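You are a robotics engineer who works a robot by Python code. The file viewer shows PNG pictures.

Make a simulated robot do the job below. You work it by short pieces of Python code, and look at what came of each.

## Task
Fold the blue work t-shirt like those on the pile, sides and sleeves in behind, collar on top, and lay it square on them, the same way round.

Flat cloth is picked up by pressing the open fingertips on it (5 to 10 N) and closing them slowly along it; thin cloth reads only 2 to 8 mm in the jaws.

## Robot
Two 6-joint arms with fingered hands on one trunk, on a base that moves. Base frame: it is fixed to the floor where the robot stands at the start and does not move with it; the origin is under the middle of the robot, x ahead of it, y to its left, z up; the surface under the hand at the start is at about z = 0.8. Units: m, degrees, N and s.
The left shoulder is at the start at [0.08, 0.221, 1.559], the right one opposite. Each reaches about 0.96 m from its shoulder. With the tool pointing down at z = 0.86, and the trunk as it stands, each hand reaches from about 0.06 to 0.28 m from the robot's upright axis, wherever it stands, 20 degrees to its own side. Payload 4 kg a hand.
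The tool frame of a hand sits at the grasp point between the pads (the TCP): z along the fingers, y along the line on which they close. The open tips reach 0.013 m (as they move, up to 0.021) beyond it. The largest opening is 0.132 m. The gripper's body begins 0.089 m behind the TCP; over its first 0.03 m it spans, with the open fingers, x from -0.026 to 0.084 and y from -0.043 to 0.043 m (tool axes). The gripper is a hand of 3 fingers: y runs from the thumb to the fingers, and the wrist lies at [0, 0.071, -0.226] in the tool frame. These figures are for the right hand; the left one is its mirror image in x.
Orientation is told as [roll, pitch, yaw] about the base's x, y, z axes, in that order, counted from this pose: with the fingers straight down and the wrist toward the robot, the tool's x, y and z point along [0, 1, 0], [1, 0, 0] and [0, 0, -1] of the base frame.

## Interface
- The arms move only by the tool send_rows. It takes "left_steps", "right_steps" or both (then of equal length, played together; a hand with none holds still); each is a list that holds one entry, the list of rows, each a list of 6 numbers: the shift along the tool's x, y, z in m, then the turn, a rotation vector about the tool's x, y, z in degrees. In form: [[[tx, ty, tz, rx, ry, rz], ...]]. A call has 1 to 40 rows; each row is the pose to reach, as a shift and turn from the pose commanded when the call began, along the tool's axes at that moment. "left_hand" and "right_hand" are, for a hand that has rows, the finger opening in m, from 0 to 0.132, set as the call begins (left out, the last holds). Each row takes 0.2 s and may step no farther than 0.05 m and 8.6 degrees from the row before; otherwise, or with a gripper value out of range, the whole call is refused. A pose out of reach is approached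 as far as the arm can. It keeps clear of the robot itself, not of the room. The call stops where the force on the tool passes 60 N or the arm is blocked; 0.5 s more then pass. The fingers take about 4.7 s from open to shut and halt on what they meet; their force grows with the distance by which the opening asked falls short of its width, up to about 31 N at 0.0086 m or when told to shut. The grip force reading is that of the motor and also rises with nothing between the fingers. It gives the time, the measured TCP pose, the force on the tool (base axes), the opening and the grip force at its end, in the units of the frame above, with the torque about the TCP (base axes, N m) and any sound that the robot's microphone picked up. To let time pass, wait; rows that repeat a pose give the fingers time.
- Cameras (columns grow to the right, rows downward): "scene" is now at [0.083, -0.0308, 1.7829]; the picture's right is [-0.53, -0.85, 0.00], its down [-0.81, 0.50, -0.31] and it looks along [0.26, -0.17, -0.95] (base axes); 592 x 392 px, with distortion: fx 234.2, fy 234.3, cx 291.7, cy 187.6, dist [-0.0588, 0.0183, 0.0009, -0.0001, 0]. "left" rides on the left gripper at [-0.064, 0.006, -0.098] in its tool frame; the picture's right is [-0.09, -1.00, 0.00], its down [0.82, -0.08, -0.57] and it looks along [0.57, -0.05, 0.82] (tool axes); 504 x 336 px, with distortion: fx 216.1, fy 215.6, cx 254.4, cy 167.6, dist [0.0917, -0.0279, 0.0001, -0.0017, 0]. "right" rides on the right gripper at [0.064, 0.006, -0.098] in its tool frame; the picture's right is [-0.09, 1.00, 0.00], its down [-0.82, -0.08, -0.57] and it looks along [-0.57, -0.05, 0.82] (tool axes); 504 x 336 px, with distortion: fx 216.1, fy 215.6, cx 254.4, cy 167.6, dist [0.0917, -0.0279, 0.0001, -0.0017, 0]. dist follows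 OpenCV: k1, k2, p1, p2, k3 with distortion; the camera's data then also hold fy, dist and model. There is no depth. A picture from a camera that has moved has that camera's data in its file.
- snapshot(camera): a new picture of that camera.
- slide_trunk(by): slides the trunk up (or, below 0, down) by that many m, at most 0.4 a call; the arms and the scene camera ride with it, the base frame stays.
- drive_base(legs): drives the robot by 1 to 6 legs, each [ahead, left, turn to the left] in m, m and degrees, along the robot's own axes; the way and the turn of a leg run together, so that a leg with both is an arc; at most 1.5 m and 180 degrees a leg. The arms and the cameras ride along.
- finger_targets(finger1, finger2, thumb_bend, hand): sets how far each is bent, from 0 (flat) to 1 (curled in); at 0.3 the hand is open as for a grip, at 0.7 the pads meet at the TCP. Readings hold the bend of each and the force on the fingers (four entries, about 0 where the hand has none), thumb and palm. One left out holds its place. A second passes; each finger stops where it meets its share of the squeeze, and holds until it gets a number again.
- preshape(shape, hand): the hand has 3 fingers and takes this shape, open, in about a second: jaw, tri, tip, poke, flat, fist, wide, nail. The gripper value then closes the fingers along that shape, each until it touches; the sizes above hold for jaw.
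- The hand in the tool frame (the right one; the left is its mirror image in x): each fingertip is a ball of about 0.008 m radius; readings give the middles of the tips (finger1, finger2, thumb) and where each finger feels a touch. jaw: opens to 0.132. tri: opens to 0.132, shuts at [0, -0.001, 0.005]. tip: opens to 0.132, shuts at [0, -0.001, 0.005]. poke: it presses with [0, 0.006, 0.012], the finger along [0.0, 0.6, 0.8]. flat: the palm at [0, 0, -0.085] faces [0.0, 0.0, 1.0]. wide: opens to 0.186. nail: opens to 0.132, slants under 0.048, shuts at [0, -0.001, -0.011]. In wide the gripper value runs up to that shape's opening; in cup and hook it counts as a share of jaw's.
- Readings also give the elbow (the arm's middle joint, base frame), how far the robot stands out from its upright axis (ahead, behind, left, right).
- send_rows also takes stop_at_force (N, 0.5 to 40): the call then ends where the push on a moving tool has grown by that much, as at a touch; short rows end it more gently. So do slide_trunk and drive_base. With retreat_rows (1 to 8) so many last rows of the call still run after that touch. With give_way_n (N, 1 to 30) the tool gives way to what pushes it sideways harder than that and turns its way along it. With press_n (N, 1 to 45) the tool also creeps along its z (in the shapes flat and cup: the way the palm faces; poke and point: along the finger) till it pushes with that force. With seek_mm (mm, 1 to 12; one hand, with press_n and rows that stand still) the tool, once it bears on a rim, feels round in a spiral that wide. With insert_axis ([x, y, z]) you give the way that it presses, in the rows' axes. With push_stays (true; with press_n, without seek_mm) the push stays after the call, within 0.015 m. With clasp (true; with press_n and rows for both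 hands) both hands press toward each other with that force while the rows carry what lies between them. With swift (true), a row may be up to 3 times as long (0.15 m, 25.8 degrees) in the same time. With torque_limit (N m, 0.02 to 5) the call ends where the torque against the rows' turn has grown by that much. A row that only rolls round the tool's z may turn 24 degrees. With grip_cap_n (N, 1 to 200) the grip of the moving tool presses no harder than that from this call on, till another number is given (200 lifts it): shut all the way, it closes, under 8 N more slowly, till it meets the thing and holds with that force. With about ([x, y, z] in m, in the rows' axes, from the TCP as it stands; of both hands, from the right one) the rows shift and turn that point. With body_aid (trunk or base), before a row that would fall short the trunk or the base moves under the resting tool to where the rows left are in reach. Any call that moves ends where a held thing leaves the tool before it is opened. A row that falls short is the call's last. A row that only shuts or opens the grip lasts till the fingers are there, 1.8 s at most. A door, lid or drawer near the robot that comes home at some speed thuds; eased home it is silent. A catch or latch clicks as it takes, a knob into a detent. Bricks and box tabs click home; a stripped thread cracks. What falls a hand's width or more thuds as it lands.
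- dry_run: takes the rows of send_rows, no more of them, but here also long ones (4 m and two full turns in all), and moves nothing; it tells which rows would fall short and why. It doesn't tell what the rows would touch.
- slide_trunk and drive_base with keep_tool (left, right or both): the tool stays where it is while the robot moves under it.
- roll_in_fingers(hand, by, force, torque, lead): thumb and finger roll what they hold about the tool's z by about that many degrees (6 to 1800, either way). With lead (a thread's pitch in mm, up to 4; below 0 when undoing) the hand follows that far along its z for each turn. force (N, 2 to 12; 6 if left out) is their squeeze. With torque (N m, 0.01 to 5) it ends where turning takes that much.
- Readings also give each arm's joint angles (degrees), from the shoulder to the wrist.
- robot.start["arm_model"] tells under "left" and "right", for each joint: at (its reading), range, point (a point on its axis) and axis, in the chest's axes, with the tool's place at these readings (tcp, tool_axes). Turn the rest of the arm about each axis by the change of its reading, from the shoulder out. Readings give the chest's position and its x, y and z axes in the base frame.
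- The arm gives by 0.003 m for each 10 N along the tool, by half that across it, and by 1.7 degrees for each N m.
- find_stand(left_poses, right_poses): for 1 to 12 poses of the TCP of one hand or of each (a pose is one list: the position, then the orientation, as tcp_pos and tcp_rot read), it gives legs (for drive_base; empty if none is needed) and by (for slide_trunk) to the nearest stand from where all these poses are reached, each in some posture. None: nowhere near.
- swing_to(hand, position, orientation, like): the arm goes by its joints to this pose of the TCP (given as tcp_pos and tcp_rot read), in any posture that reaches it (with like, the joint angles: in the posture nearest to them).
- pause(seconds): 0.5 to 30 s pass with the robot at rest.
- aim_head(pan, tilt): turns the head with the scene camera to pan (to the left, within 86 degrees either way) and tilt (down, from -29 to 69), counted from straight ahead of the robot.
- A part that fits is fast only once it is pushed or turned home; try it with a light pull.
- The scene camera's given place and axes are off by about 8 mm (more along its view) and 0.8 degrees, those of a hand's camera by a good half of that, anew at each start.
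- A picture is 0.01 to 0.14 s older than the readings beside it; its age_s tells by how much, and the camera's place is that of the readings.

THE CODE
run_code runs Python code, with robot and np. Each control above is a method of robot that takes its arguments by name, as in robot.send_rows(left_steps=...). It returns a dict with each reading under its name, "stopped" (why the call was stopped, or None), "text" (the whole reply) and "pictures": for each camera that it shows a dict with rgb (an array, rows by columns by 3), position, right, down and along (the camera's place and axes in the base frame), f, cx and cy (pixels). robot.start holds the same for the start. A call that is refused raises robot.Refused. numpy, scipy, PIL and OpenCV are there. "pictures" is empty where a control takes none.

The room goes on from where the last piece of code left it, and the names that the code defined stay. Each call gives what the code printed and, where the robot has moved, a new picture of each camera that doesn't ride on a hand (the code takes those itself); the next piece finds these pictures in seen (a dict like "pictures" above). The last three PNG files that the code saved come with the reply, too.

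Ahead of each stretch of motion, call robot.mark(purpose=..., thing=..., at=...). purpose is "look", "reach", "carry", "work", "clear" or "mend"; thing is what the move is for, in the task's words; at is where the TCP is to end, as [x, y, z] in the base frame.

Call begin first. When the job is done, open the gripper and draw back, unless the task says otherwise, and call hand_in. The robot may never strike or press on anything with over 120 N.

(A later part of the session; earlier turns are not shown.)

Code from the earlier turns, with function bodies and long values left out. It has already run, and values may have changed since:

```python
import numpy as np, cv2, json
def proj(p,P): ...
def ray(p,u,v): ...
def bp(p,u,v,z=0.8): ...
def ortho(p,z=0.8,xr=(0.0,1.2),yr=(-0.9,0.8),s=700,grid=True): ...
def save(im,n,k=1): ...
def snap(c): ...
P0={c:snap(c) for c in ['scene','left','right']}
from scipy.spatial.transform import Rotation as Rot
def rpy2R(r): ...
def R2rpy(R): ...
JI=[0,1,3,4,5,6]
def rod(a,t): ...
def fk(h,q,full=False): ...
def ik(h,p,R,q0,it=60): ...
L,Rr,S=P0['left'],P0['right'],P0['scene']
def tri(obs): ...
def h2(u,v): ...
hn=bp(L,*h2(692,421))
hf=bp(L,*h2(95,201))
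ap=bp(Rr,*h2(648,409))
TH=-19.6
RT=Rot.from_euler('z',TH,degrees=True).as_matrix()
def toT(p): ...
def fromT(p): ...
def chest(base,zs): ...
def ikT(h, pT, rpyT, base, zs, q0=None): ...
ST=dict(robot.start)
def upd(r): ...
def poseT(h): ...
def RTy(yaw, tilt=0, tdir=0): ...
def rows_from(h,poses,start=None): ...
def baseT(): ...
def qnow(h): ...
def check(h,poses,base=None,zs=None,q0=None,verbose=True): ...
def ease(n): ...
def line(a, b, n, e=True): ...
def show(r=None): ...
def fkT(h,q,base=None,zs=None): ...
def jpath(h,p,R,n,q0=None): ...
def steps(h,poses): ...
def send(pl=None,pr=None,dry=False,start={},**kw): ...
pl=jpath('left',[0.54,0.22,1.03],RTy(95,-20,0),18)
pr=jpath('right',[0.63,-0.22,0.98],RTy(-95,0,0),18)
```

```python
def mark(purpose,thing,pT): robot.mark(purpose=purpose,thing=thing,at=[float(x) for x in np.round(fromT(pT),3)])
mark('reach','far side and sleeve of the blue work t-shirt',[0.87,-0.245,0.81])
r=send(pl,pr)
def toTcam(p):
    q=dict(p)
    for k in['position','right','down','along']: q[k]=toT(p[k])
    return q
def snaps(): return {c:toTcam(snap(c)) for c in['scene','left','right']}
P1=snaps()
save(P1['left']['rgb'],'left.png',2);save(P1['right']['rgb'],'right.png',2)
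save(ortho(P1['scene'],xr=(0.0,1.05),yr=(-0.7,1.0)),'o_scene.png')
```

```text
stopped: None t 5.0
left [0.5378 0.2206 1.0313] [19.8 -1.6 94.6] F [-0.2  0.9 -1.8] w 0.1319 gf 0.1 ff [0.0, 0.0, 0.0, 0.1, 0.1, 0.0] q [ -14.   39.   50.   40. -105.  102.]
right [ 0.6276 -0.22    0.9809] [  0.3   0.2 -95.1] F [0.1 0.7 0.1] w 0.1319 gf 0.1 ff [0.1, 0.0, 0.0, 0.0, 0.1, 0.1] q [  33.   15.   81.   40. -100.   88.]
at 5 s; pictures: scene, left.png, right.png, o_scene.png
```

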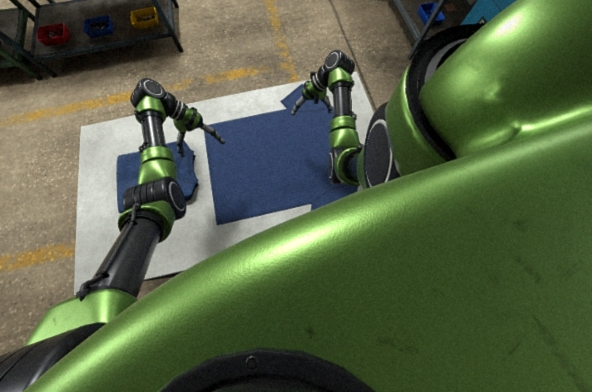

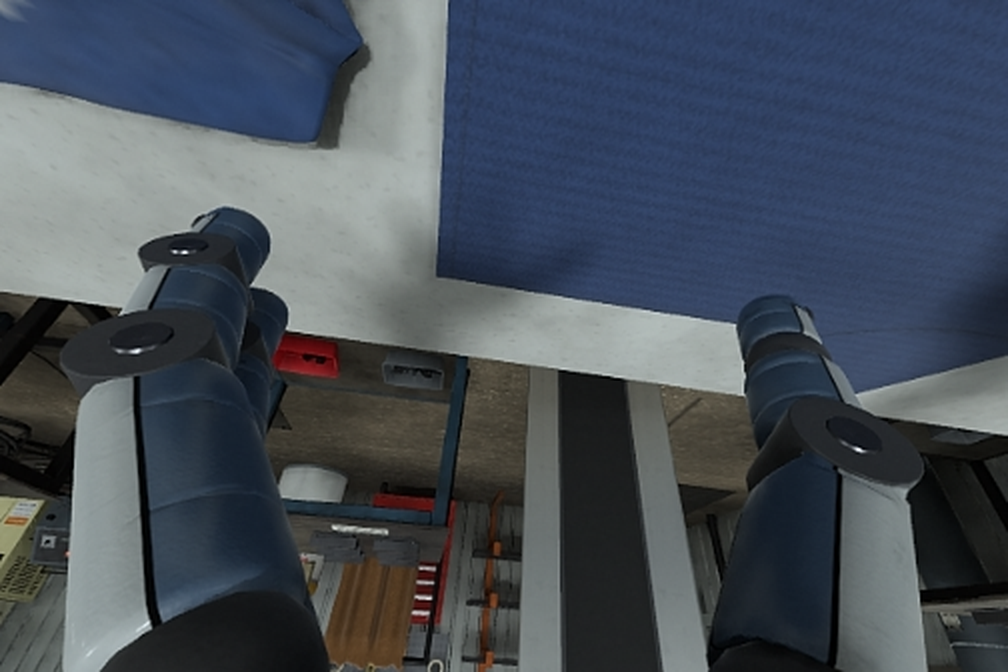

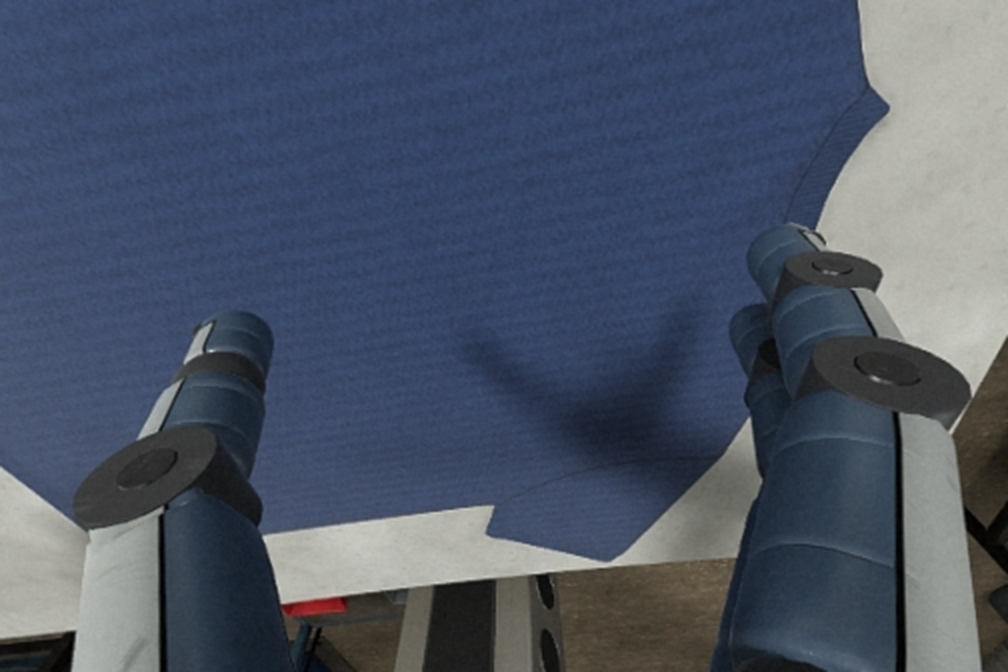

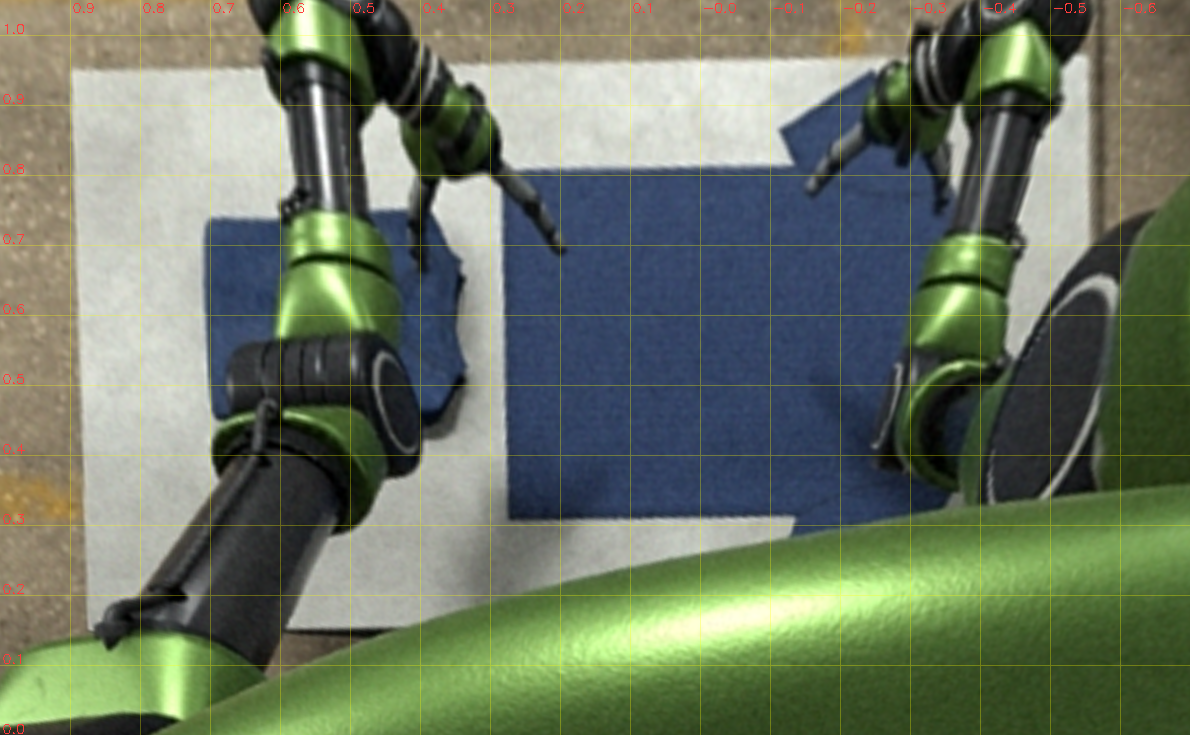

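```python
L1,R1,S1=P1['left'],P1['right'],P1['scene']
for u in [530,600,700]:
    d=ray(L1,*h2(u,670)); 
    for X in [0.15,0.0]:
        t=(X-L1['position'][0])/d[0]; print(u,X,np.round(L1['position']+t*d,3))
def tri2d(o):
    A=[];b=[]
    for p,u,v in o:
        d=ray(p,*h2(u,v))[:2];n=np.array([-d[1],d[0]]);A.append(n);b.append(n@p['position'][:2])
    return np.linalg.solve(A,b)
print('column edges',tri2d([(L1,526,500),(R1,402,620)]),tri2d([(L1,676,470),(R1,530,620)]))
for n,(p,u,v) in dict(hn=(L1,437,276),apn=(R1,494,505),sbn=(R1,487,535),stn=(R1,612,562),nk=(R1,890,108),e1=(R1,300,601),e2=(R1,700,561),e3=(L1,400,347),e4=(L1,700,391)).items():
    print(n,np.round(bp(p,*h2(u,v)),3))
P0T={c:toTcam(P0[c]) for c in P0}
print('hem near',tri([(P0T['left'],*h2(692,421)),(L1,*h2(437,276))]))
print('neck far',tri([(P0T['right'],*h2(382,573)),(R1,*h2(890,108))]))
print('pile near shoulder',tri([(P0T['left'],*h2(521,453)),(L1,*h2(316,143))]))
print('pile near neck',tri([(P0T['left'],*h2(471,398)),(L1,*h2(362,45))]))
save(ortho(P0T['left'],z=0.83,xr=(0.35,0.8),yr=(0.22,0.8),s=1500),'a.png')
save(ortho(L1,z=0.83,xr=(0.35,0.8),yr=(0.22,0.8),s=1500),'b.png')
save(ortho(R1,xr=(0.1,0.8),yr=(-0.6,0.2),s=1100),'c.png')
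```

```text
530 0.15 [0.15  0.131 1.111]
530 0.0 [0.    0.099 1.114]
600 0.15 [0.15  0.067 1.107]
600 0.0 [0.    0.016 1.109]
700 0.15 [ 0.15  -0.028  1.101]
700 0.0 [ 0.    -0.109  1.1  ]
column edges [-0.08670292  0.09421986] [-0.01411482 -0.13285394]
hn [0.293 0.268 0.8  ]
apn [ 0.288 -0.141  0.8  ]
sbn [ 0.236 -0.122  0.8  ]
stn [ 0.157 -0.257  0.8  ]
nk [ 0.613 -0.429  0.8  ]
e1 [0.141 0.14  0.8  ]
e2 [ 0.146 -0.357  0.8  ]
e3 [0.148 0.31  0.8  ]
e4 [ 0.144 -0.098  0.8  ]
hem near (array([0.28980634, 0.26814274, 0.79636259]), [array([0.1, 0.2]), array([ 0. , -0.2])])
neck far (array([ 0.6127907 , -0.4258062 ,  0.80500134]), [array([ 0.6, -0.2]), array([0.2, 1.2])])
pile near shoulder (array([0.43492638, 0.34990511, 0.82512233]), [array([-0.1, -0.1]), array([-0.1,  0.2])])
pile near neck (array([0.50010621, 0.31345628, 0.81640232]), [array([0.4, 0.5]), array([ 0.2, -1.1])])
at 5 s; pictures: a.png, b.png, c.png
```

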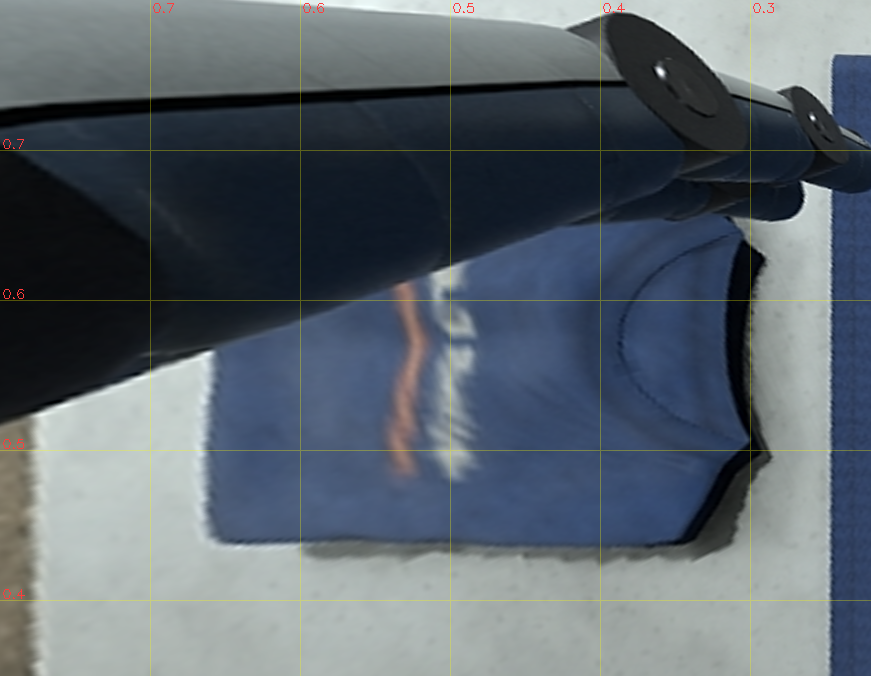

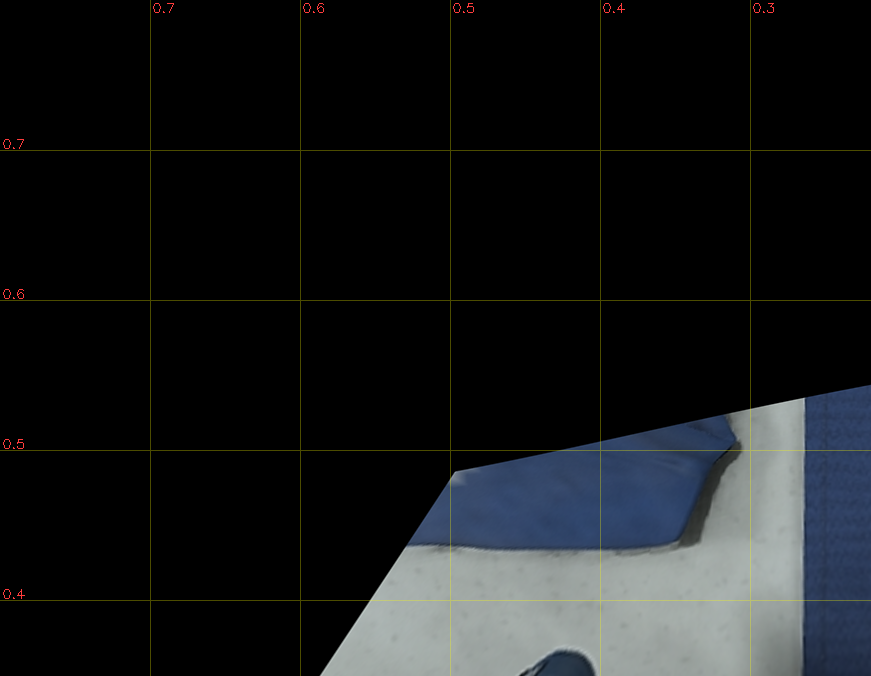

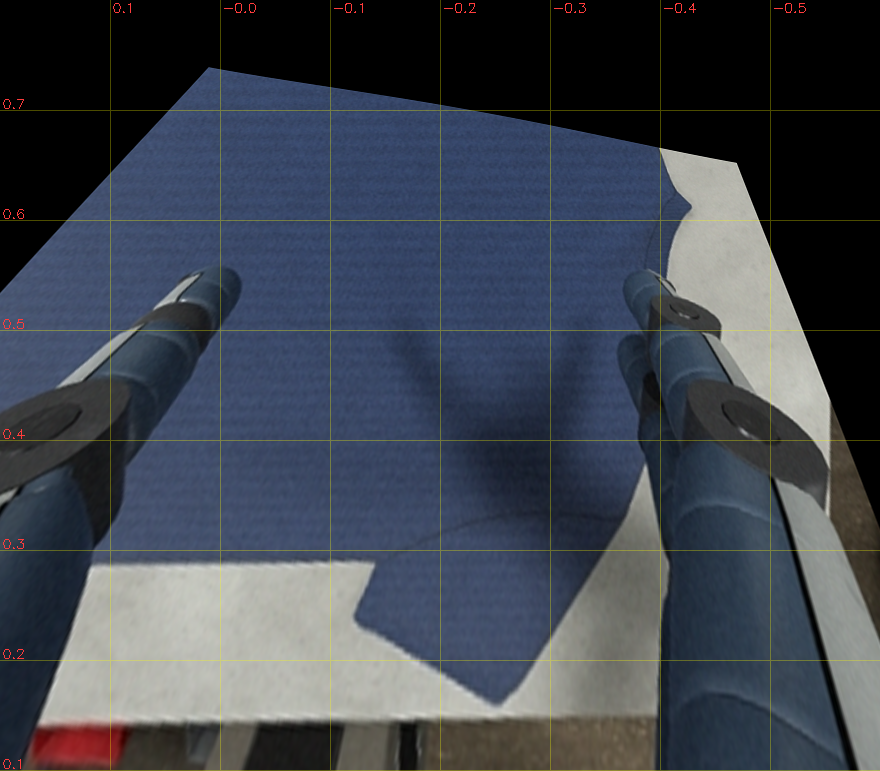

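```python
print(baseT(),ST['chest position'])
for zs in [1.27,1.25]:
  for h,p,y in [('right',[0.869,-0.252,0.82],-172),('right',[0.869,-0.252,0.86],-172),('left',[0.748,0.24,0.82],172),('left',[0.748,0.24,0.86],172),('right',[0.5,-0.252,0.83],-172),('right',[0.67,-0.252,0.95],-172),('left',[0.62,0.24,0.82],172)]:
    q,e=ikT(h,p,RTy(y),baseT(),zs,[0,50,40,20,-50,160] if h=='left' else [27,50,40,10,-50,160]); print(zs,h,p,np.round(q),round(e,4))
dz=0.305
pl=jpath('left',[0.742,0.24,0.86+dz],RTy(172),20,[-18,50,40,10,-50,160])
pr=jpath('right',[0.862,-0.252,0.86+dz],RTy(-172),20,[27,50,40,10,-50,160])
print(steps('left',pl),steps('right',pr)); print(np.round([p for p,R in pl][::3],3),np.round([p for p,R in pr][::3],3))
send(pl,pr,dry=True)
```

```text
(np.float64(0.0010312300011629707), np.float64(0.002171765338313838), 19.700000000000003) [0.0045, -0.0016, 1.5586]
1.27 right [0.869, -0.252, 0.82] [ 27.  50.  45.  12. -56. 162.] 0.0
1.27 right [0.869, -0.252, 0.86] [ 27.  50.  51.  11. -62. 163.] 0.0
1.27 left [0.748, 0.24, 0.82] [-19.  58.  29.   8. -47. 167.] 0.0001
1.27 left [0.748, 0.24, 0.86] [-19.  56.  38.   7. -55. 169.] 0.0
1.27 right [0.5, -0.252, 0.83] [ 36.  -8. 132.  15. -87. 160.] 0.0001
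1.27 right [0.67, -0.252, 0.95] [ 30.  26. 111.  12. -99. 168.] 0.0
1.27 left [0.62, 0.24, 0.82] [-18.  29.  81.   6. -71. 171.] 0.0
1.25 right [0.869, -0.252, 0.82] [ 27.  49.  48.  11. -59. 162.] 0.0001
1.25 right [0.869, -0.252, 0.86] [ 27.  50.  53.  11. -65. 164.] 0.0
1.25 left [0.748, 0.24, 0.82] [-19.  57.  34.   8. -52. 168.] 0.0
1.25 left [0.748, 0.24, 0.86] [-19.  56.  42.   7. -59. 169.] 0.0
1.25 right [0.5, -0.252, 0.83] [ 36.  -6. 134.  15. -91. 161.] 0.0001
1.25 right [0.67, -0.252, 0.95] [  30.   28.  112.   12. -101.  168.] 0.0001
1.25 left [0.62, 0.24, 0.82] [-18.  30.  83.   6. -74. 171.] 0.0001
left goal q [-19.  54.  45.   7. -60. 170.] err 0.0
right goal q [ 27.  49.  56.  11. -66. 164.] err 0.0
(np.float64(0.015912076177031602), np.float64(5.1874257785366105)) (np.float64(0.019235798780926582), np.float64(4.980360000349035))
[[0.542 0.222 1.034]
 [0.563 0.229 1.044]
 [0.593 0.236 1.061]
 [0.628 0.24  1.082]
 [0.668 0.242 1.108]
 [0.705 0.242 1.135]
 [0.735 0.24  1.159]] [[ 0.634 -0.223  0.984]
 [ 0.661 -0.236  0.998]
 [ 0.697 -0.249  1.021]
 [ 0.738 -0.256  1.052]
 [ 0.782 -0.258  1.089]
 [ 0.823 -0.256  1.126]
 [ 0.855 -0.253  1.157]]
every row is in reach
left fingertips at the last pose, as now bent (base frame): [[0.72, 0.022, 1.16], [0.709, 0.001, 1.16], [0.846, -0.057, 1.161]]
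right fingertips at the last pose, as now bent (base frame): [[0.654, -0.523, 1.16], [0.659, -0.499, 1.16], [0.802, -0.541, 1.16]]
at 5 s; pictures: scene
```

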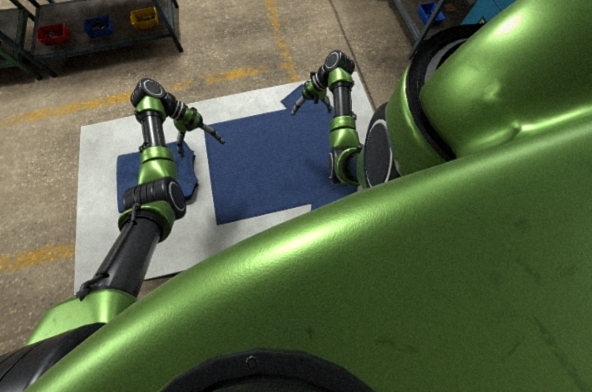

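```python
dz=0.285
pl=jpath('left',[0.742,0.24,0.86+dz],RTy(168),18,[-18,50,40,10,-50,160])
pr=jpath('right',[0.862,-0.252,0.86+dz],RTy(-172),18,[27,50,40,10,-50,160])
r=send(pl,pr,left_hand=0.042,right_hand=0.042)
print(ST['left_fingertips'],ST['right_fingertips'])
P2=snaps()
r=robot.slide_trunk(by=-dz); show(r); print(ST['chest position'])
P3=snaps()
save(np.vstack([np.hstack([P2['left']['rgb'],P2['right']['rgb']]),np.hstack([P3['left']['rgb'],P3['right']['rgb']])]),'a.png',1.5)
save(np.hstack([ortho(P3['left'],xr=(0.62,0.9),yr=(0.05,0.35),s=2000),ortho(P3['right'],xr=(0.7,0.98),yr=(-0.35,-0.05),s=2000)]),'b.png')
```

```text
left goal q [-18.  55.  41.  10. -57. 164.] err 0.0001
right goal q [ 27.  48.  54.  11. -63. 163.] err 0.0
stopped: None t 9.1
left [0.7423 0.2402 1.1444] [  0.3  -0.3 168.2] F [-0.3 -0.3 -1.3] w 0.042 gf 0.1 ff [0.0, 0.0, 0.1, 0.0, 0.0, 0.0] q [-18.  53.  44.  10. -59. 164.]
right [ 0.8639 -0.2507  1.1446] [ 1.000e-01 -3.000e-01 -1.719e+02] F [-0.5  0.6  0. ] w 0.0418 gf 0.0 ff [0.0, 0.0, 0.1, 0.0, 0.0, 0.0] q [ 27.  48.  55.  11. -64. 164.]
[[-0.0118, 0.0282, 0.0058], [0.0116, 0.0281, 0.0045], [0.0006, -0.0298, 0.0043]] [[0.0123, 0.0275, 0.0047], [-0.0117, 0.0283, 0.0052], [0.0007, -0.0299, 0.0046]]
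stopped: None t 12.8
left [0.7418 0.2402 0.8604] [  0.2  -0.3 168.1] F [-0.4 -0.1 -0.5] w 0.042 gf 0.2 ff [0.0, 0.1, 0.0, 0.1, 0.1, 0.1] q [-18.  54.  44.  10. -59. 164.]
right [ 0.8637 -0.2506  0.8607] [ 1.000e-01 -2.000e-01 -1.719e+02] F [0.4 0.7 0.4] w 0.0418 gf 0.1 ff [0.0, 0.1, 0.0, 0.0, 0.0, 0.1] q [ 27.  48.  55.  11. -64. 164.]
[0.0052, -0.0019, 1.2737]
at 13 s; pictures: scene, a.png, b.png
```

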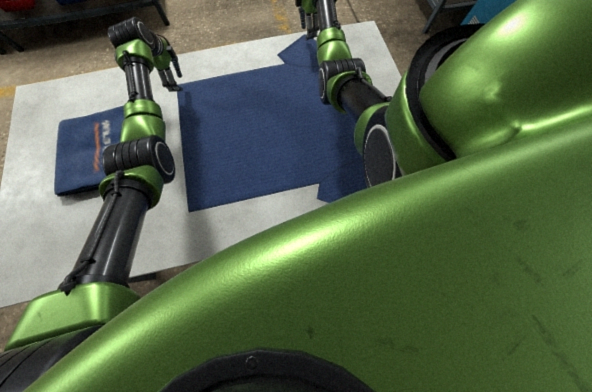

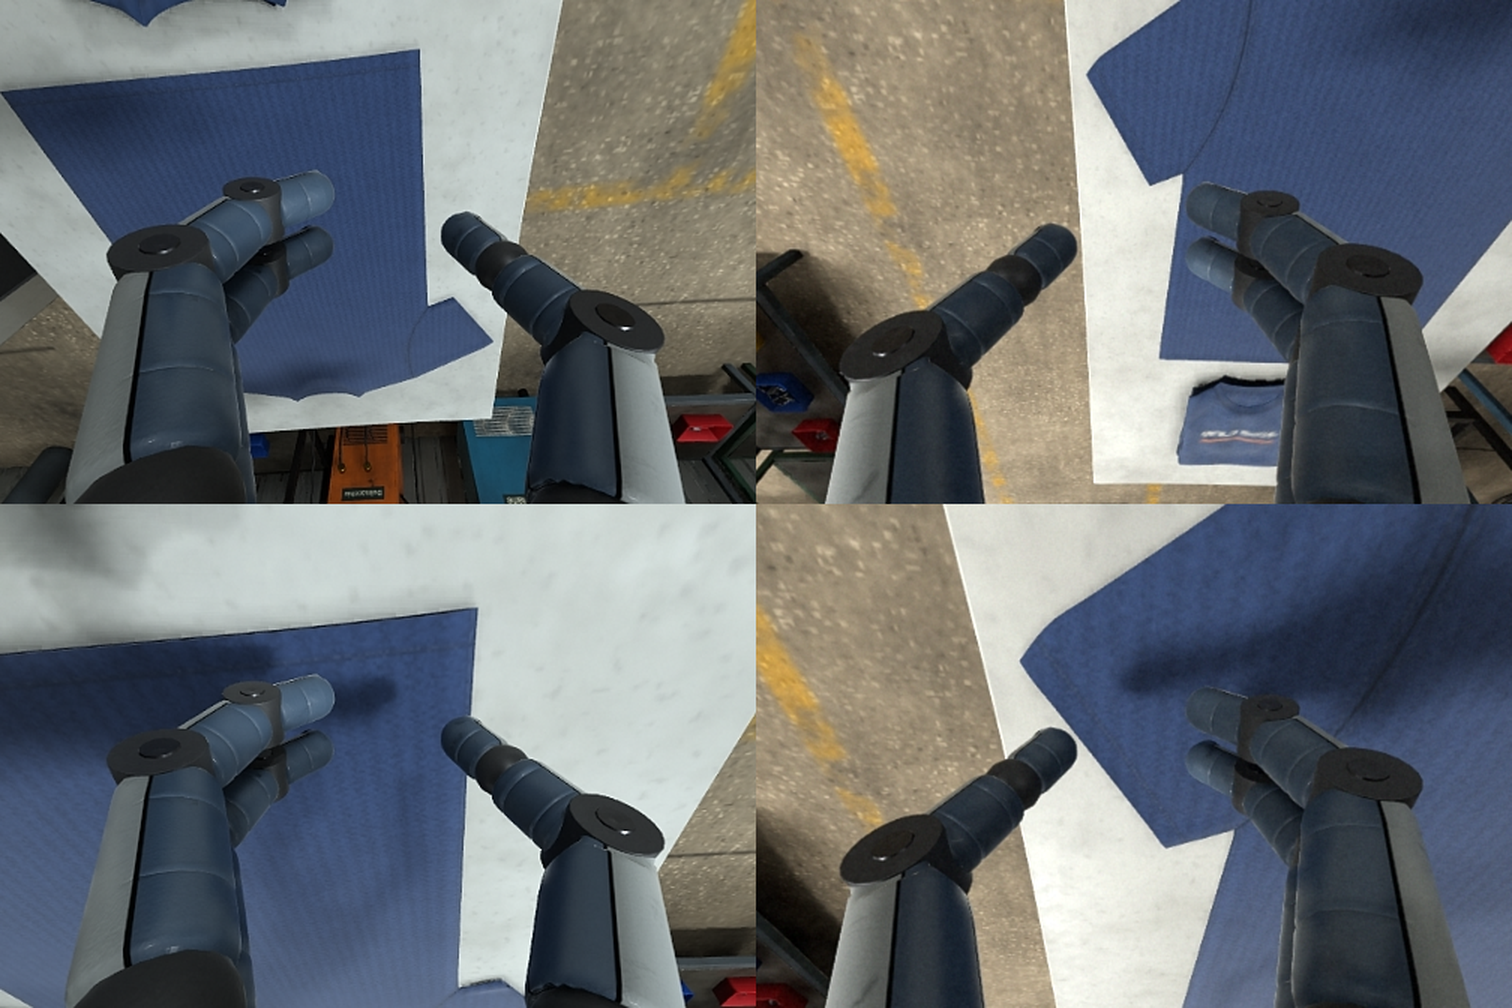

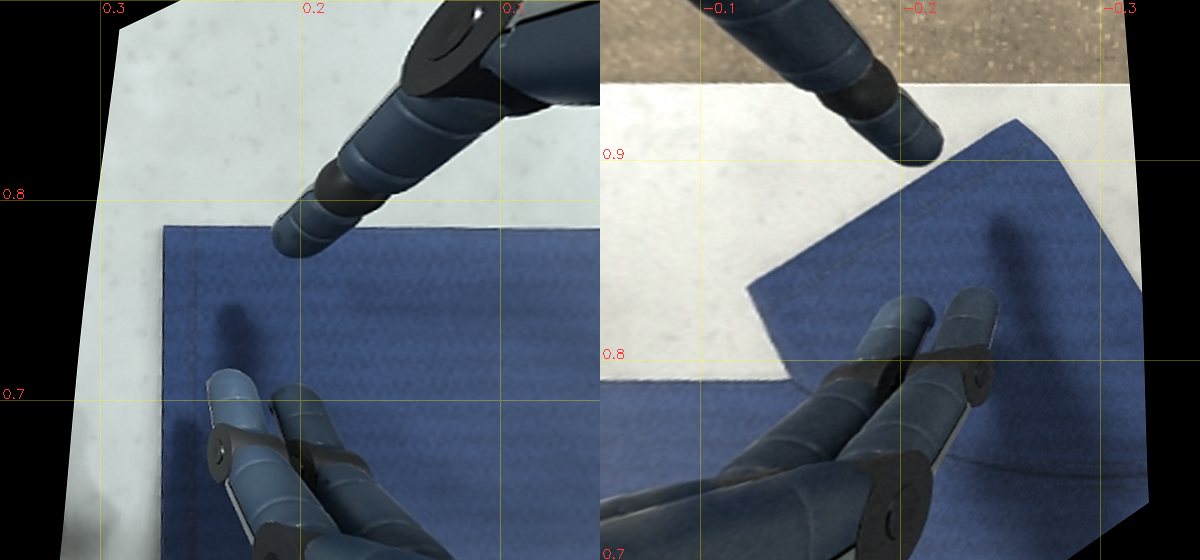

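```python
gl=np.array([0.749,0.24,0.820]); gr=np.array([0.872,-0.256,0.820])
mark('reach','far hem corner and far sleeve of the blue work t-shirt',[0.872,-0.256,0.813])
pl=line((poseT('left')[0],168),(gl,168),5); pr=line((poseT('right')[0],-172),(gr,-172),5)
r=send(pl,pr)
Z=[[0,0,0,0,0,0]]
r=robot.send_rows(left_steps=[Z*5],right_steps=[Z*5],press_n=7); show(r); print(r['text'])
P4=snaps()
save(np.hstack([P4['left']['rgb'],P4['right']['rgb']]),'a.png',1.5)
```

```text
stopped: None t 14.4
left [0.7498 0.2401 0.819 ] [-3.000e-01  1.000e-01  1.681e+02] F [-0.7 -0.1 -0.5] w 0.042 gf 0.0 ff [0.0, 0.0, 0.0, 0.0, 0.1, 0.0] q [-18.  57.  31.  11. -48. 162.]
right [ 0.8714 -0.2563  0.8186] [ 1.000e-01 -3.000e-01 -1.719e+02] F [-0.4  0.5  1. ] w 0.0418 gf 0.1 ff [0.0, 0.0, 0.1, 0.1, 0.0, 0.0] q [ 27.  50.  45.  12. -56. 161.]
stopped: None t 16.2
left [0.7499 0.2403 0.8155] [-3.000e-01  1.000e-01  1.682e+02] F [-0.8 -0.3  8. ] w 0.0426 gf 0.1 ff [0.0, 0.0, 0.0, 0.1, 0.1, 0.1] q [-18.  58.  27.  12. -46. 161.]
right [ 0.8716 -0.2565  0.8158] [ 1.000e-01  2.000e-01 -1.719e+02] F [-0.7  1.6  7.4] w 0.0417 gf 0.1 ff [0.0, 0.0, 0.0, 0.0, 0.0, 0.0] q [ 27.  50.  44.  12. -55. 161.]
time: 16.2
left_tcp_pos: [0.7871, -0.0252, 0.8155]
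left_tcp_rot: [-0.3, 0.1, 148.6]
left_ft_force: [-0.8, 0.0, 8.0]
left_mean force: [-0.5, -0.2, 4.79]
left_ft_torque: [0.09, 0.17, 0.0]
left_gripper_width: 0.0426
left_gripper_force: 0.1
left_shape: jaw
left_bend: [0.58, 0.58, 0.57]
left_finger forces: [0.0, 0.0, 0.0, 0.1, 0.1, 0.1]
left_fingertips: [[-0.0119, 0.0294, 0.0048], [0.012, 0.0287, 0.0055], [0.0006, -0.0298, 0.0043]]
left_joint angles: [-18.0, 58.4, 0.0, 26.7, 11.6, -46.1, 161.4]
left_elbow: [0.403, 0.116, 1.11]
right_tcp_pos: [0.7351, -0.534, 0.8158]
right_tcp_rot: [0.1, 0.2, 168.5]
right_ft_force: [-0.1, 1.7, 7.4]
right_mean force: [-0.05, 1.09, 4.86]
right_ft_torque: [-0.1, -0.04, -0.01]
right_gripper_width: 0.0417
right_gripper_force: 0.1
right_shape: jaw
right_bend: [0.57, 0.57, 0.58]
right_finger forces: [0.0, 0.0, 0.0, 0.0, 0.0, 0.0]
right_fingertips: [[0.0117, 0.0292, 0.005], [-0.0119, 0.0287, 0.0056], [0.0007, -0.0299, 0.0046]]
right_joint angles: [27.1, 49.8, 0.0, 43.6, 12.2, -54.6, 160.8]
right_elbow: [0.357, -0.362, 1.061]
left joints allow a turn about the tool's z of: [10.0, 0.0]
right joints allow a turn about the tool's z of: [0.0, -30.0]
trunk travel left (down, up): [-0.526, 0.314]
robot x, y, heading: [0.0017, 0.0017, 0.1]
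stands out: [0.85, 0.29, 0.31, 0.62]
chest position: [0.0026, -0.001, 1.274]
chest axes: [[1.0, 0.0, -0.002], [0.0, 1.0, 0.0008], [0.002, -0.0008, 1.0]]
head pan, tilt: [-32.0, 71.7]
at 16 s; pictures: scene, a.png
```

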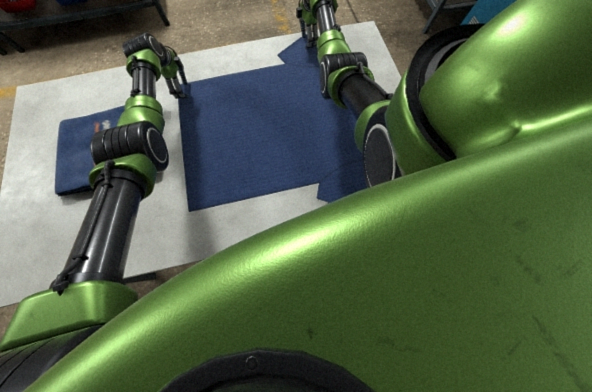

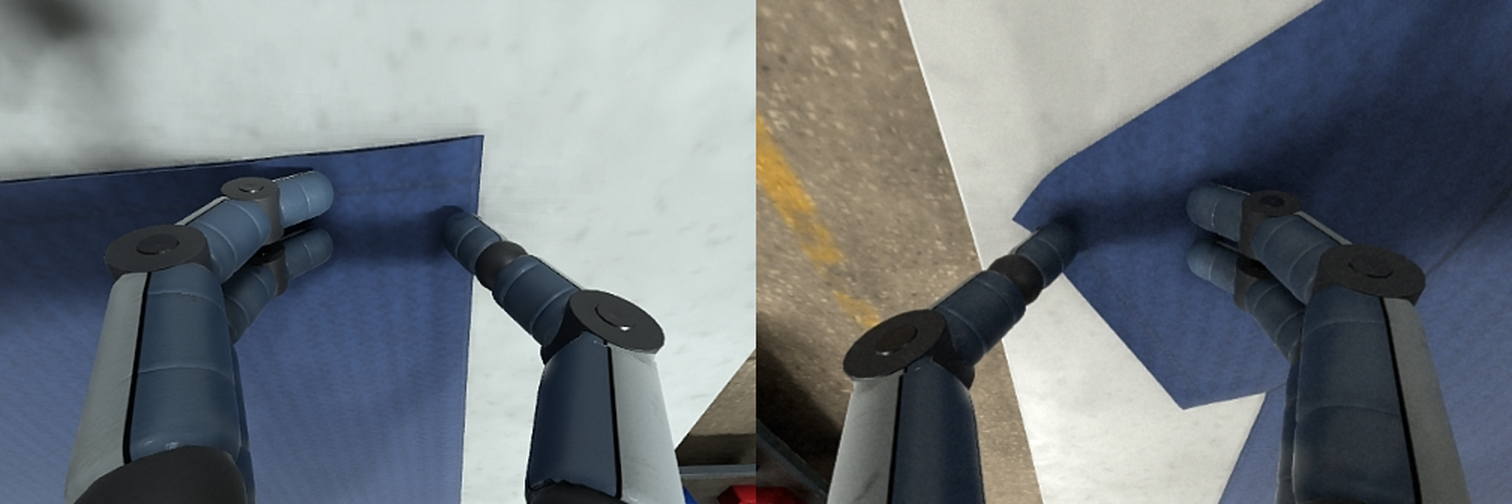

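```python
mark('work','pinch far side and sleeve of the blue work t-shirt',[0.854,-0.259,0.815])
rows=[[0,min(0.0028*(i+1),0.018),0,0,0,0] for i in range(11)]
r=robot.send_rows(left_steps=[rows],right_steps=[rows],left_hand=0,right_hand=0,press_n=7); show(r)
print(ST['left_fingertips'],ST['right_fingertips'])
P5=snaps()
save(np.hstack([P5['left']['rgb'],P5['right']['rgb']]),'a.png',1.5)
```

```text
stopped: None t 19.0
left [0.7327 0.2442 0.8157] [ -0.3   0.5 168.2] F [ 0.2 -0.7  6. ] w 0.0 gf 31.4 ff [0.0, 0.0, 0.0, 0.0, 0.0, 0.0] q [-18.  51.  42.  11. -53. 163.]
right [ 0.8545 -0.2592  0.8154] [ 1.000e-01  1.000e-01 -1.718e+02] F [-0.8  1.2  5.6] w 0.0 gf 30.9 ff [0.0, 0.0, 0.1, 0.1, 0.0, 0.0] q [ 28.  45.  52.  12. -59. 161.]
[[-0.0116, 0.0037, 0.005], [0.0113, 0.0046, 0.0049], [-0.0001, -0.007, 0.004]] [[0.0113, 0.0044, 0.0043], [-0.0124, 0.0049, 0.0045], [0.0001, -0.008, 0.0022]]
at 20 s; pictures: scene, a.png
```

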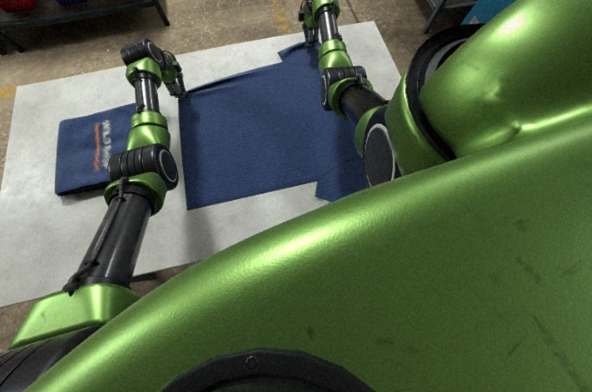

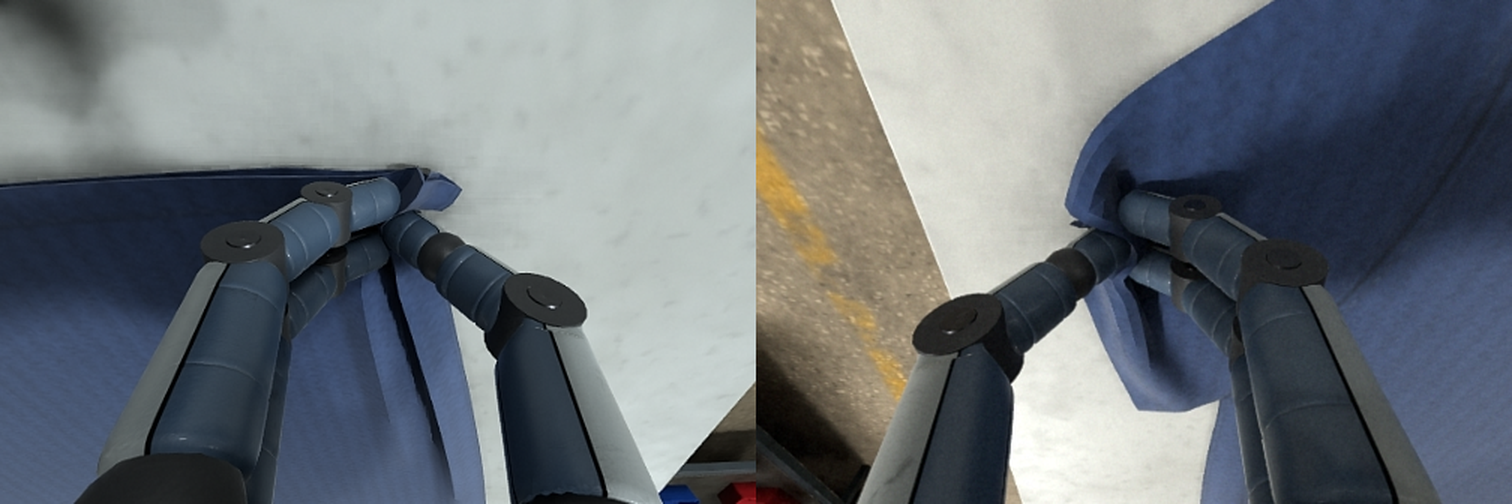

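```python
XF=0.6755
def arc(p0,p1,H,yaw0,yaw1,tilt1,tdir,ss,tilt0=0):
    out=[]
    for s in ss:
        ph=np.pi*s; w=(1-np.cos(ph))/2
        p=np.array(p0)*(1-w)+np.array(p1)*w; p[2]+=H*np.sin(ph)
        out.append((p,RTy(yaw0+(yaw1-yaw0)*s,tilt0+(tilt1-tilt0)*s,tdir)))
    return out
l0=poseT('left')[0].copy(); r0=poseT('right')[0].copy()
l1=np.array([2*XF-0.725+0.004,l0[1],0.826]); r1=np.array([2*XF-0.848+0.006,r0[1],0.826])
ss=np.arange(1,25)/24
AL=arc(l0,l1,0.045,168.2,166,25,0,ss); AR=arc(r0,r1,0.135,-171.8,-171.8,20,0,ss)
ql,_=check('left',AL);qr,_=check('right',AR)
print([np.round(chest(baseT(),1.274)[0]@fk('right',q,True)[2][2]+chest(baseT(),1.274)[1],3) for q in qr[-6::2]])
send(AL,AR,dry=True)
mark('work','fold far side and sleeve of the blue work t-shirt in',r1)
r=send(AL[:12],AR[:12])
P6=snaps()
save(np.hstack([P6['left']['rgb'],P6['right']['rgb']]),'a.png',1.5)
save(P6['scene']['rgb'][:260,20:420],'b.png',3)
```

```text
left maxerr 0.0002 min [-18.  15.  42.  11. -61. 157.] max [-17.  51.  94.  16. -47. 163.] end [-17.  15.  94.  16. -47. 157.] maxstep 3.8
right maxerr 0.0000 min [ 28. -20.  55.  12. -90. 147.] max [ 42.  45. 139.  28. -61. 165.] end [ 42. -20. 134.  28. -61. 147.] maxstep 5.9
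[array([ 0.156, -0.181,  0.898]), array([ 0.108, -0.164,  0.9  ]), array([ 0.074, -0.149,  0.907])]
every row is in reach
left fingertips at the last pose, as now bent (base frame): [[0.68, 0.031, 0.817], [0.666, 0.011, 0.814], [0.681, 0.015, 0.821]]
right fingertips at the last pose, as now bent (base frame): [[0.387, -0.425, 0.819], [0.392, -0.401, 0.817], [0.4, -0.415, 0.823]]
stopped: None t 24.9
left [0.6802 0.2443 0.8613] [ -2.5  11.9 166.4] F [-0.  -0.5 -0.3] w 0.0 gf 30.8 ff [0.0, 0.1, 0.0, 0.1, 0.1, 0.1] q [-17.  32.  80.  12. -61. 162.]
right [ 0.6813 -0.2584  0.9526] [   1.3    9.7 -171.9] F [0.1 0.4 0.1] w 0.0 gf 31.1 ff [0.0, 0.0, 0.0, 0.0, 0.0, 0.0] q [ 31.  21. 116.  14. -89. 166.]
at 25 s; pictures: scene, a.png, b.png
```

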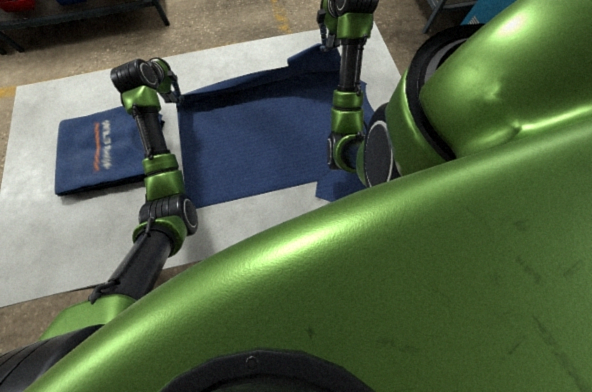

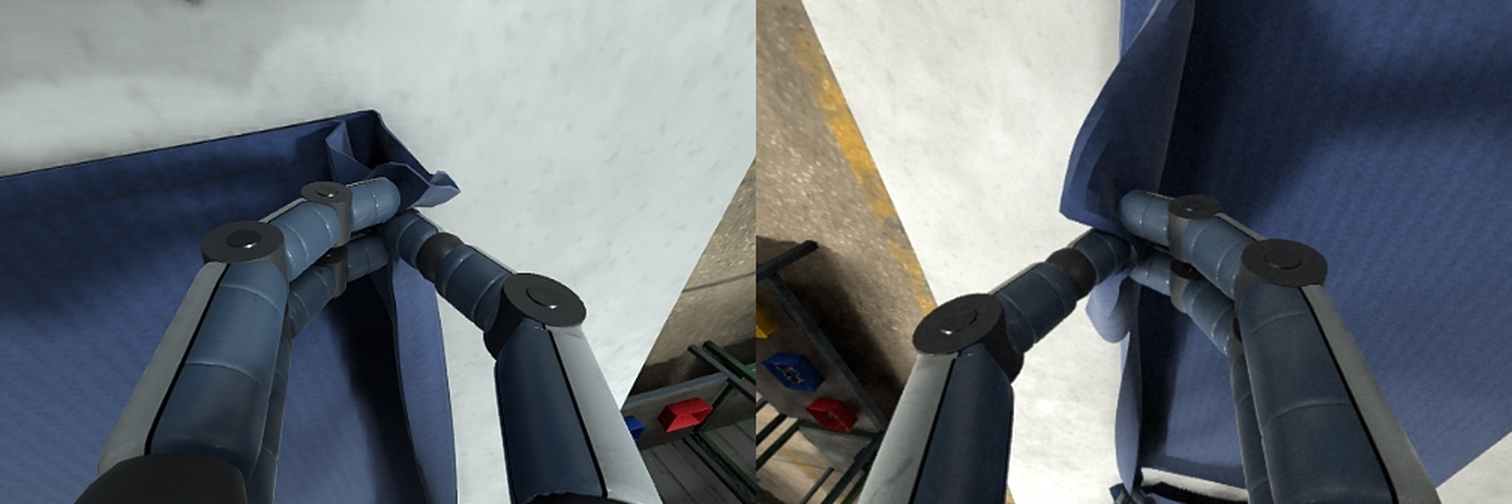

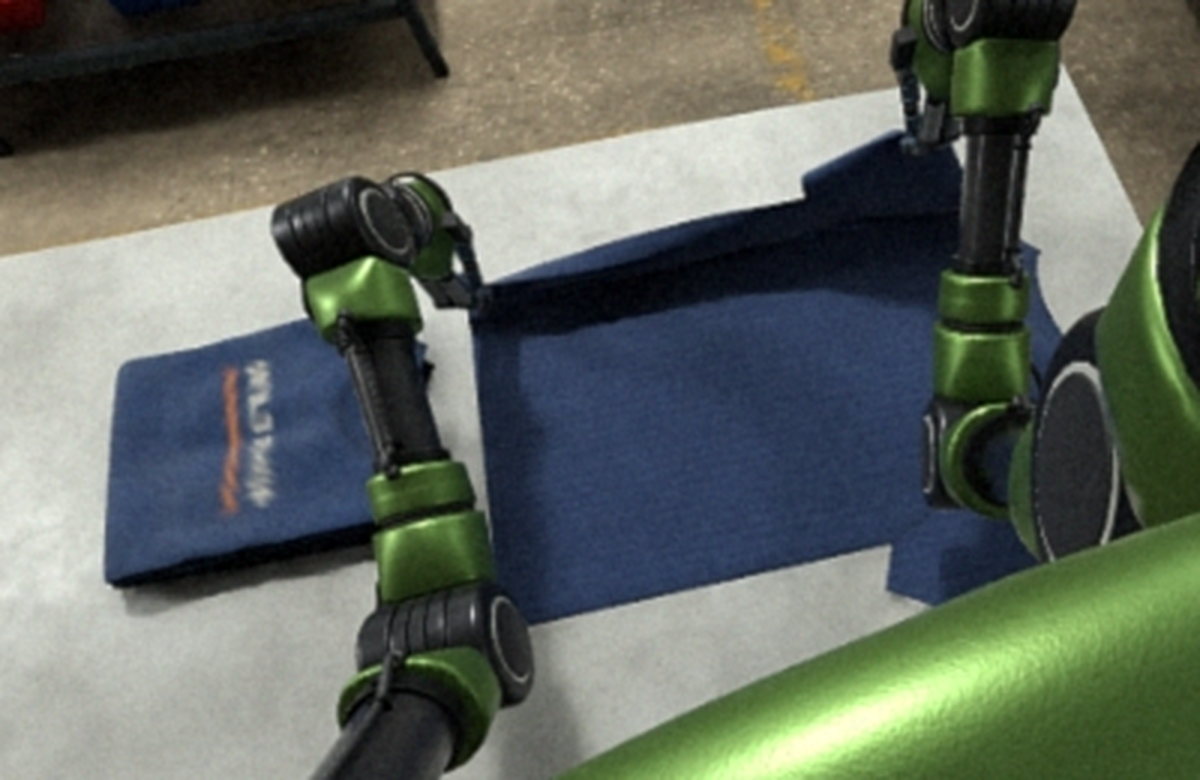

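```python
save(P3['scene']['rgb'][0:240,150:400],'a.png',4)
save(P1['scene']['rgb'][50:290,60:400],'b.png',4)
save(np.hstack([ortho(P2['left'],xr=(0.2,1.0),yr=(-0.6,0.4),s=800),ortho(P2['right'],xr=(0.2,1.0),yr=(-0.3,0.95),s=800)]),'c.png')
```

```text
at 25 s; pictures: a.png, b.png, c.png
```

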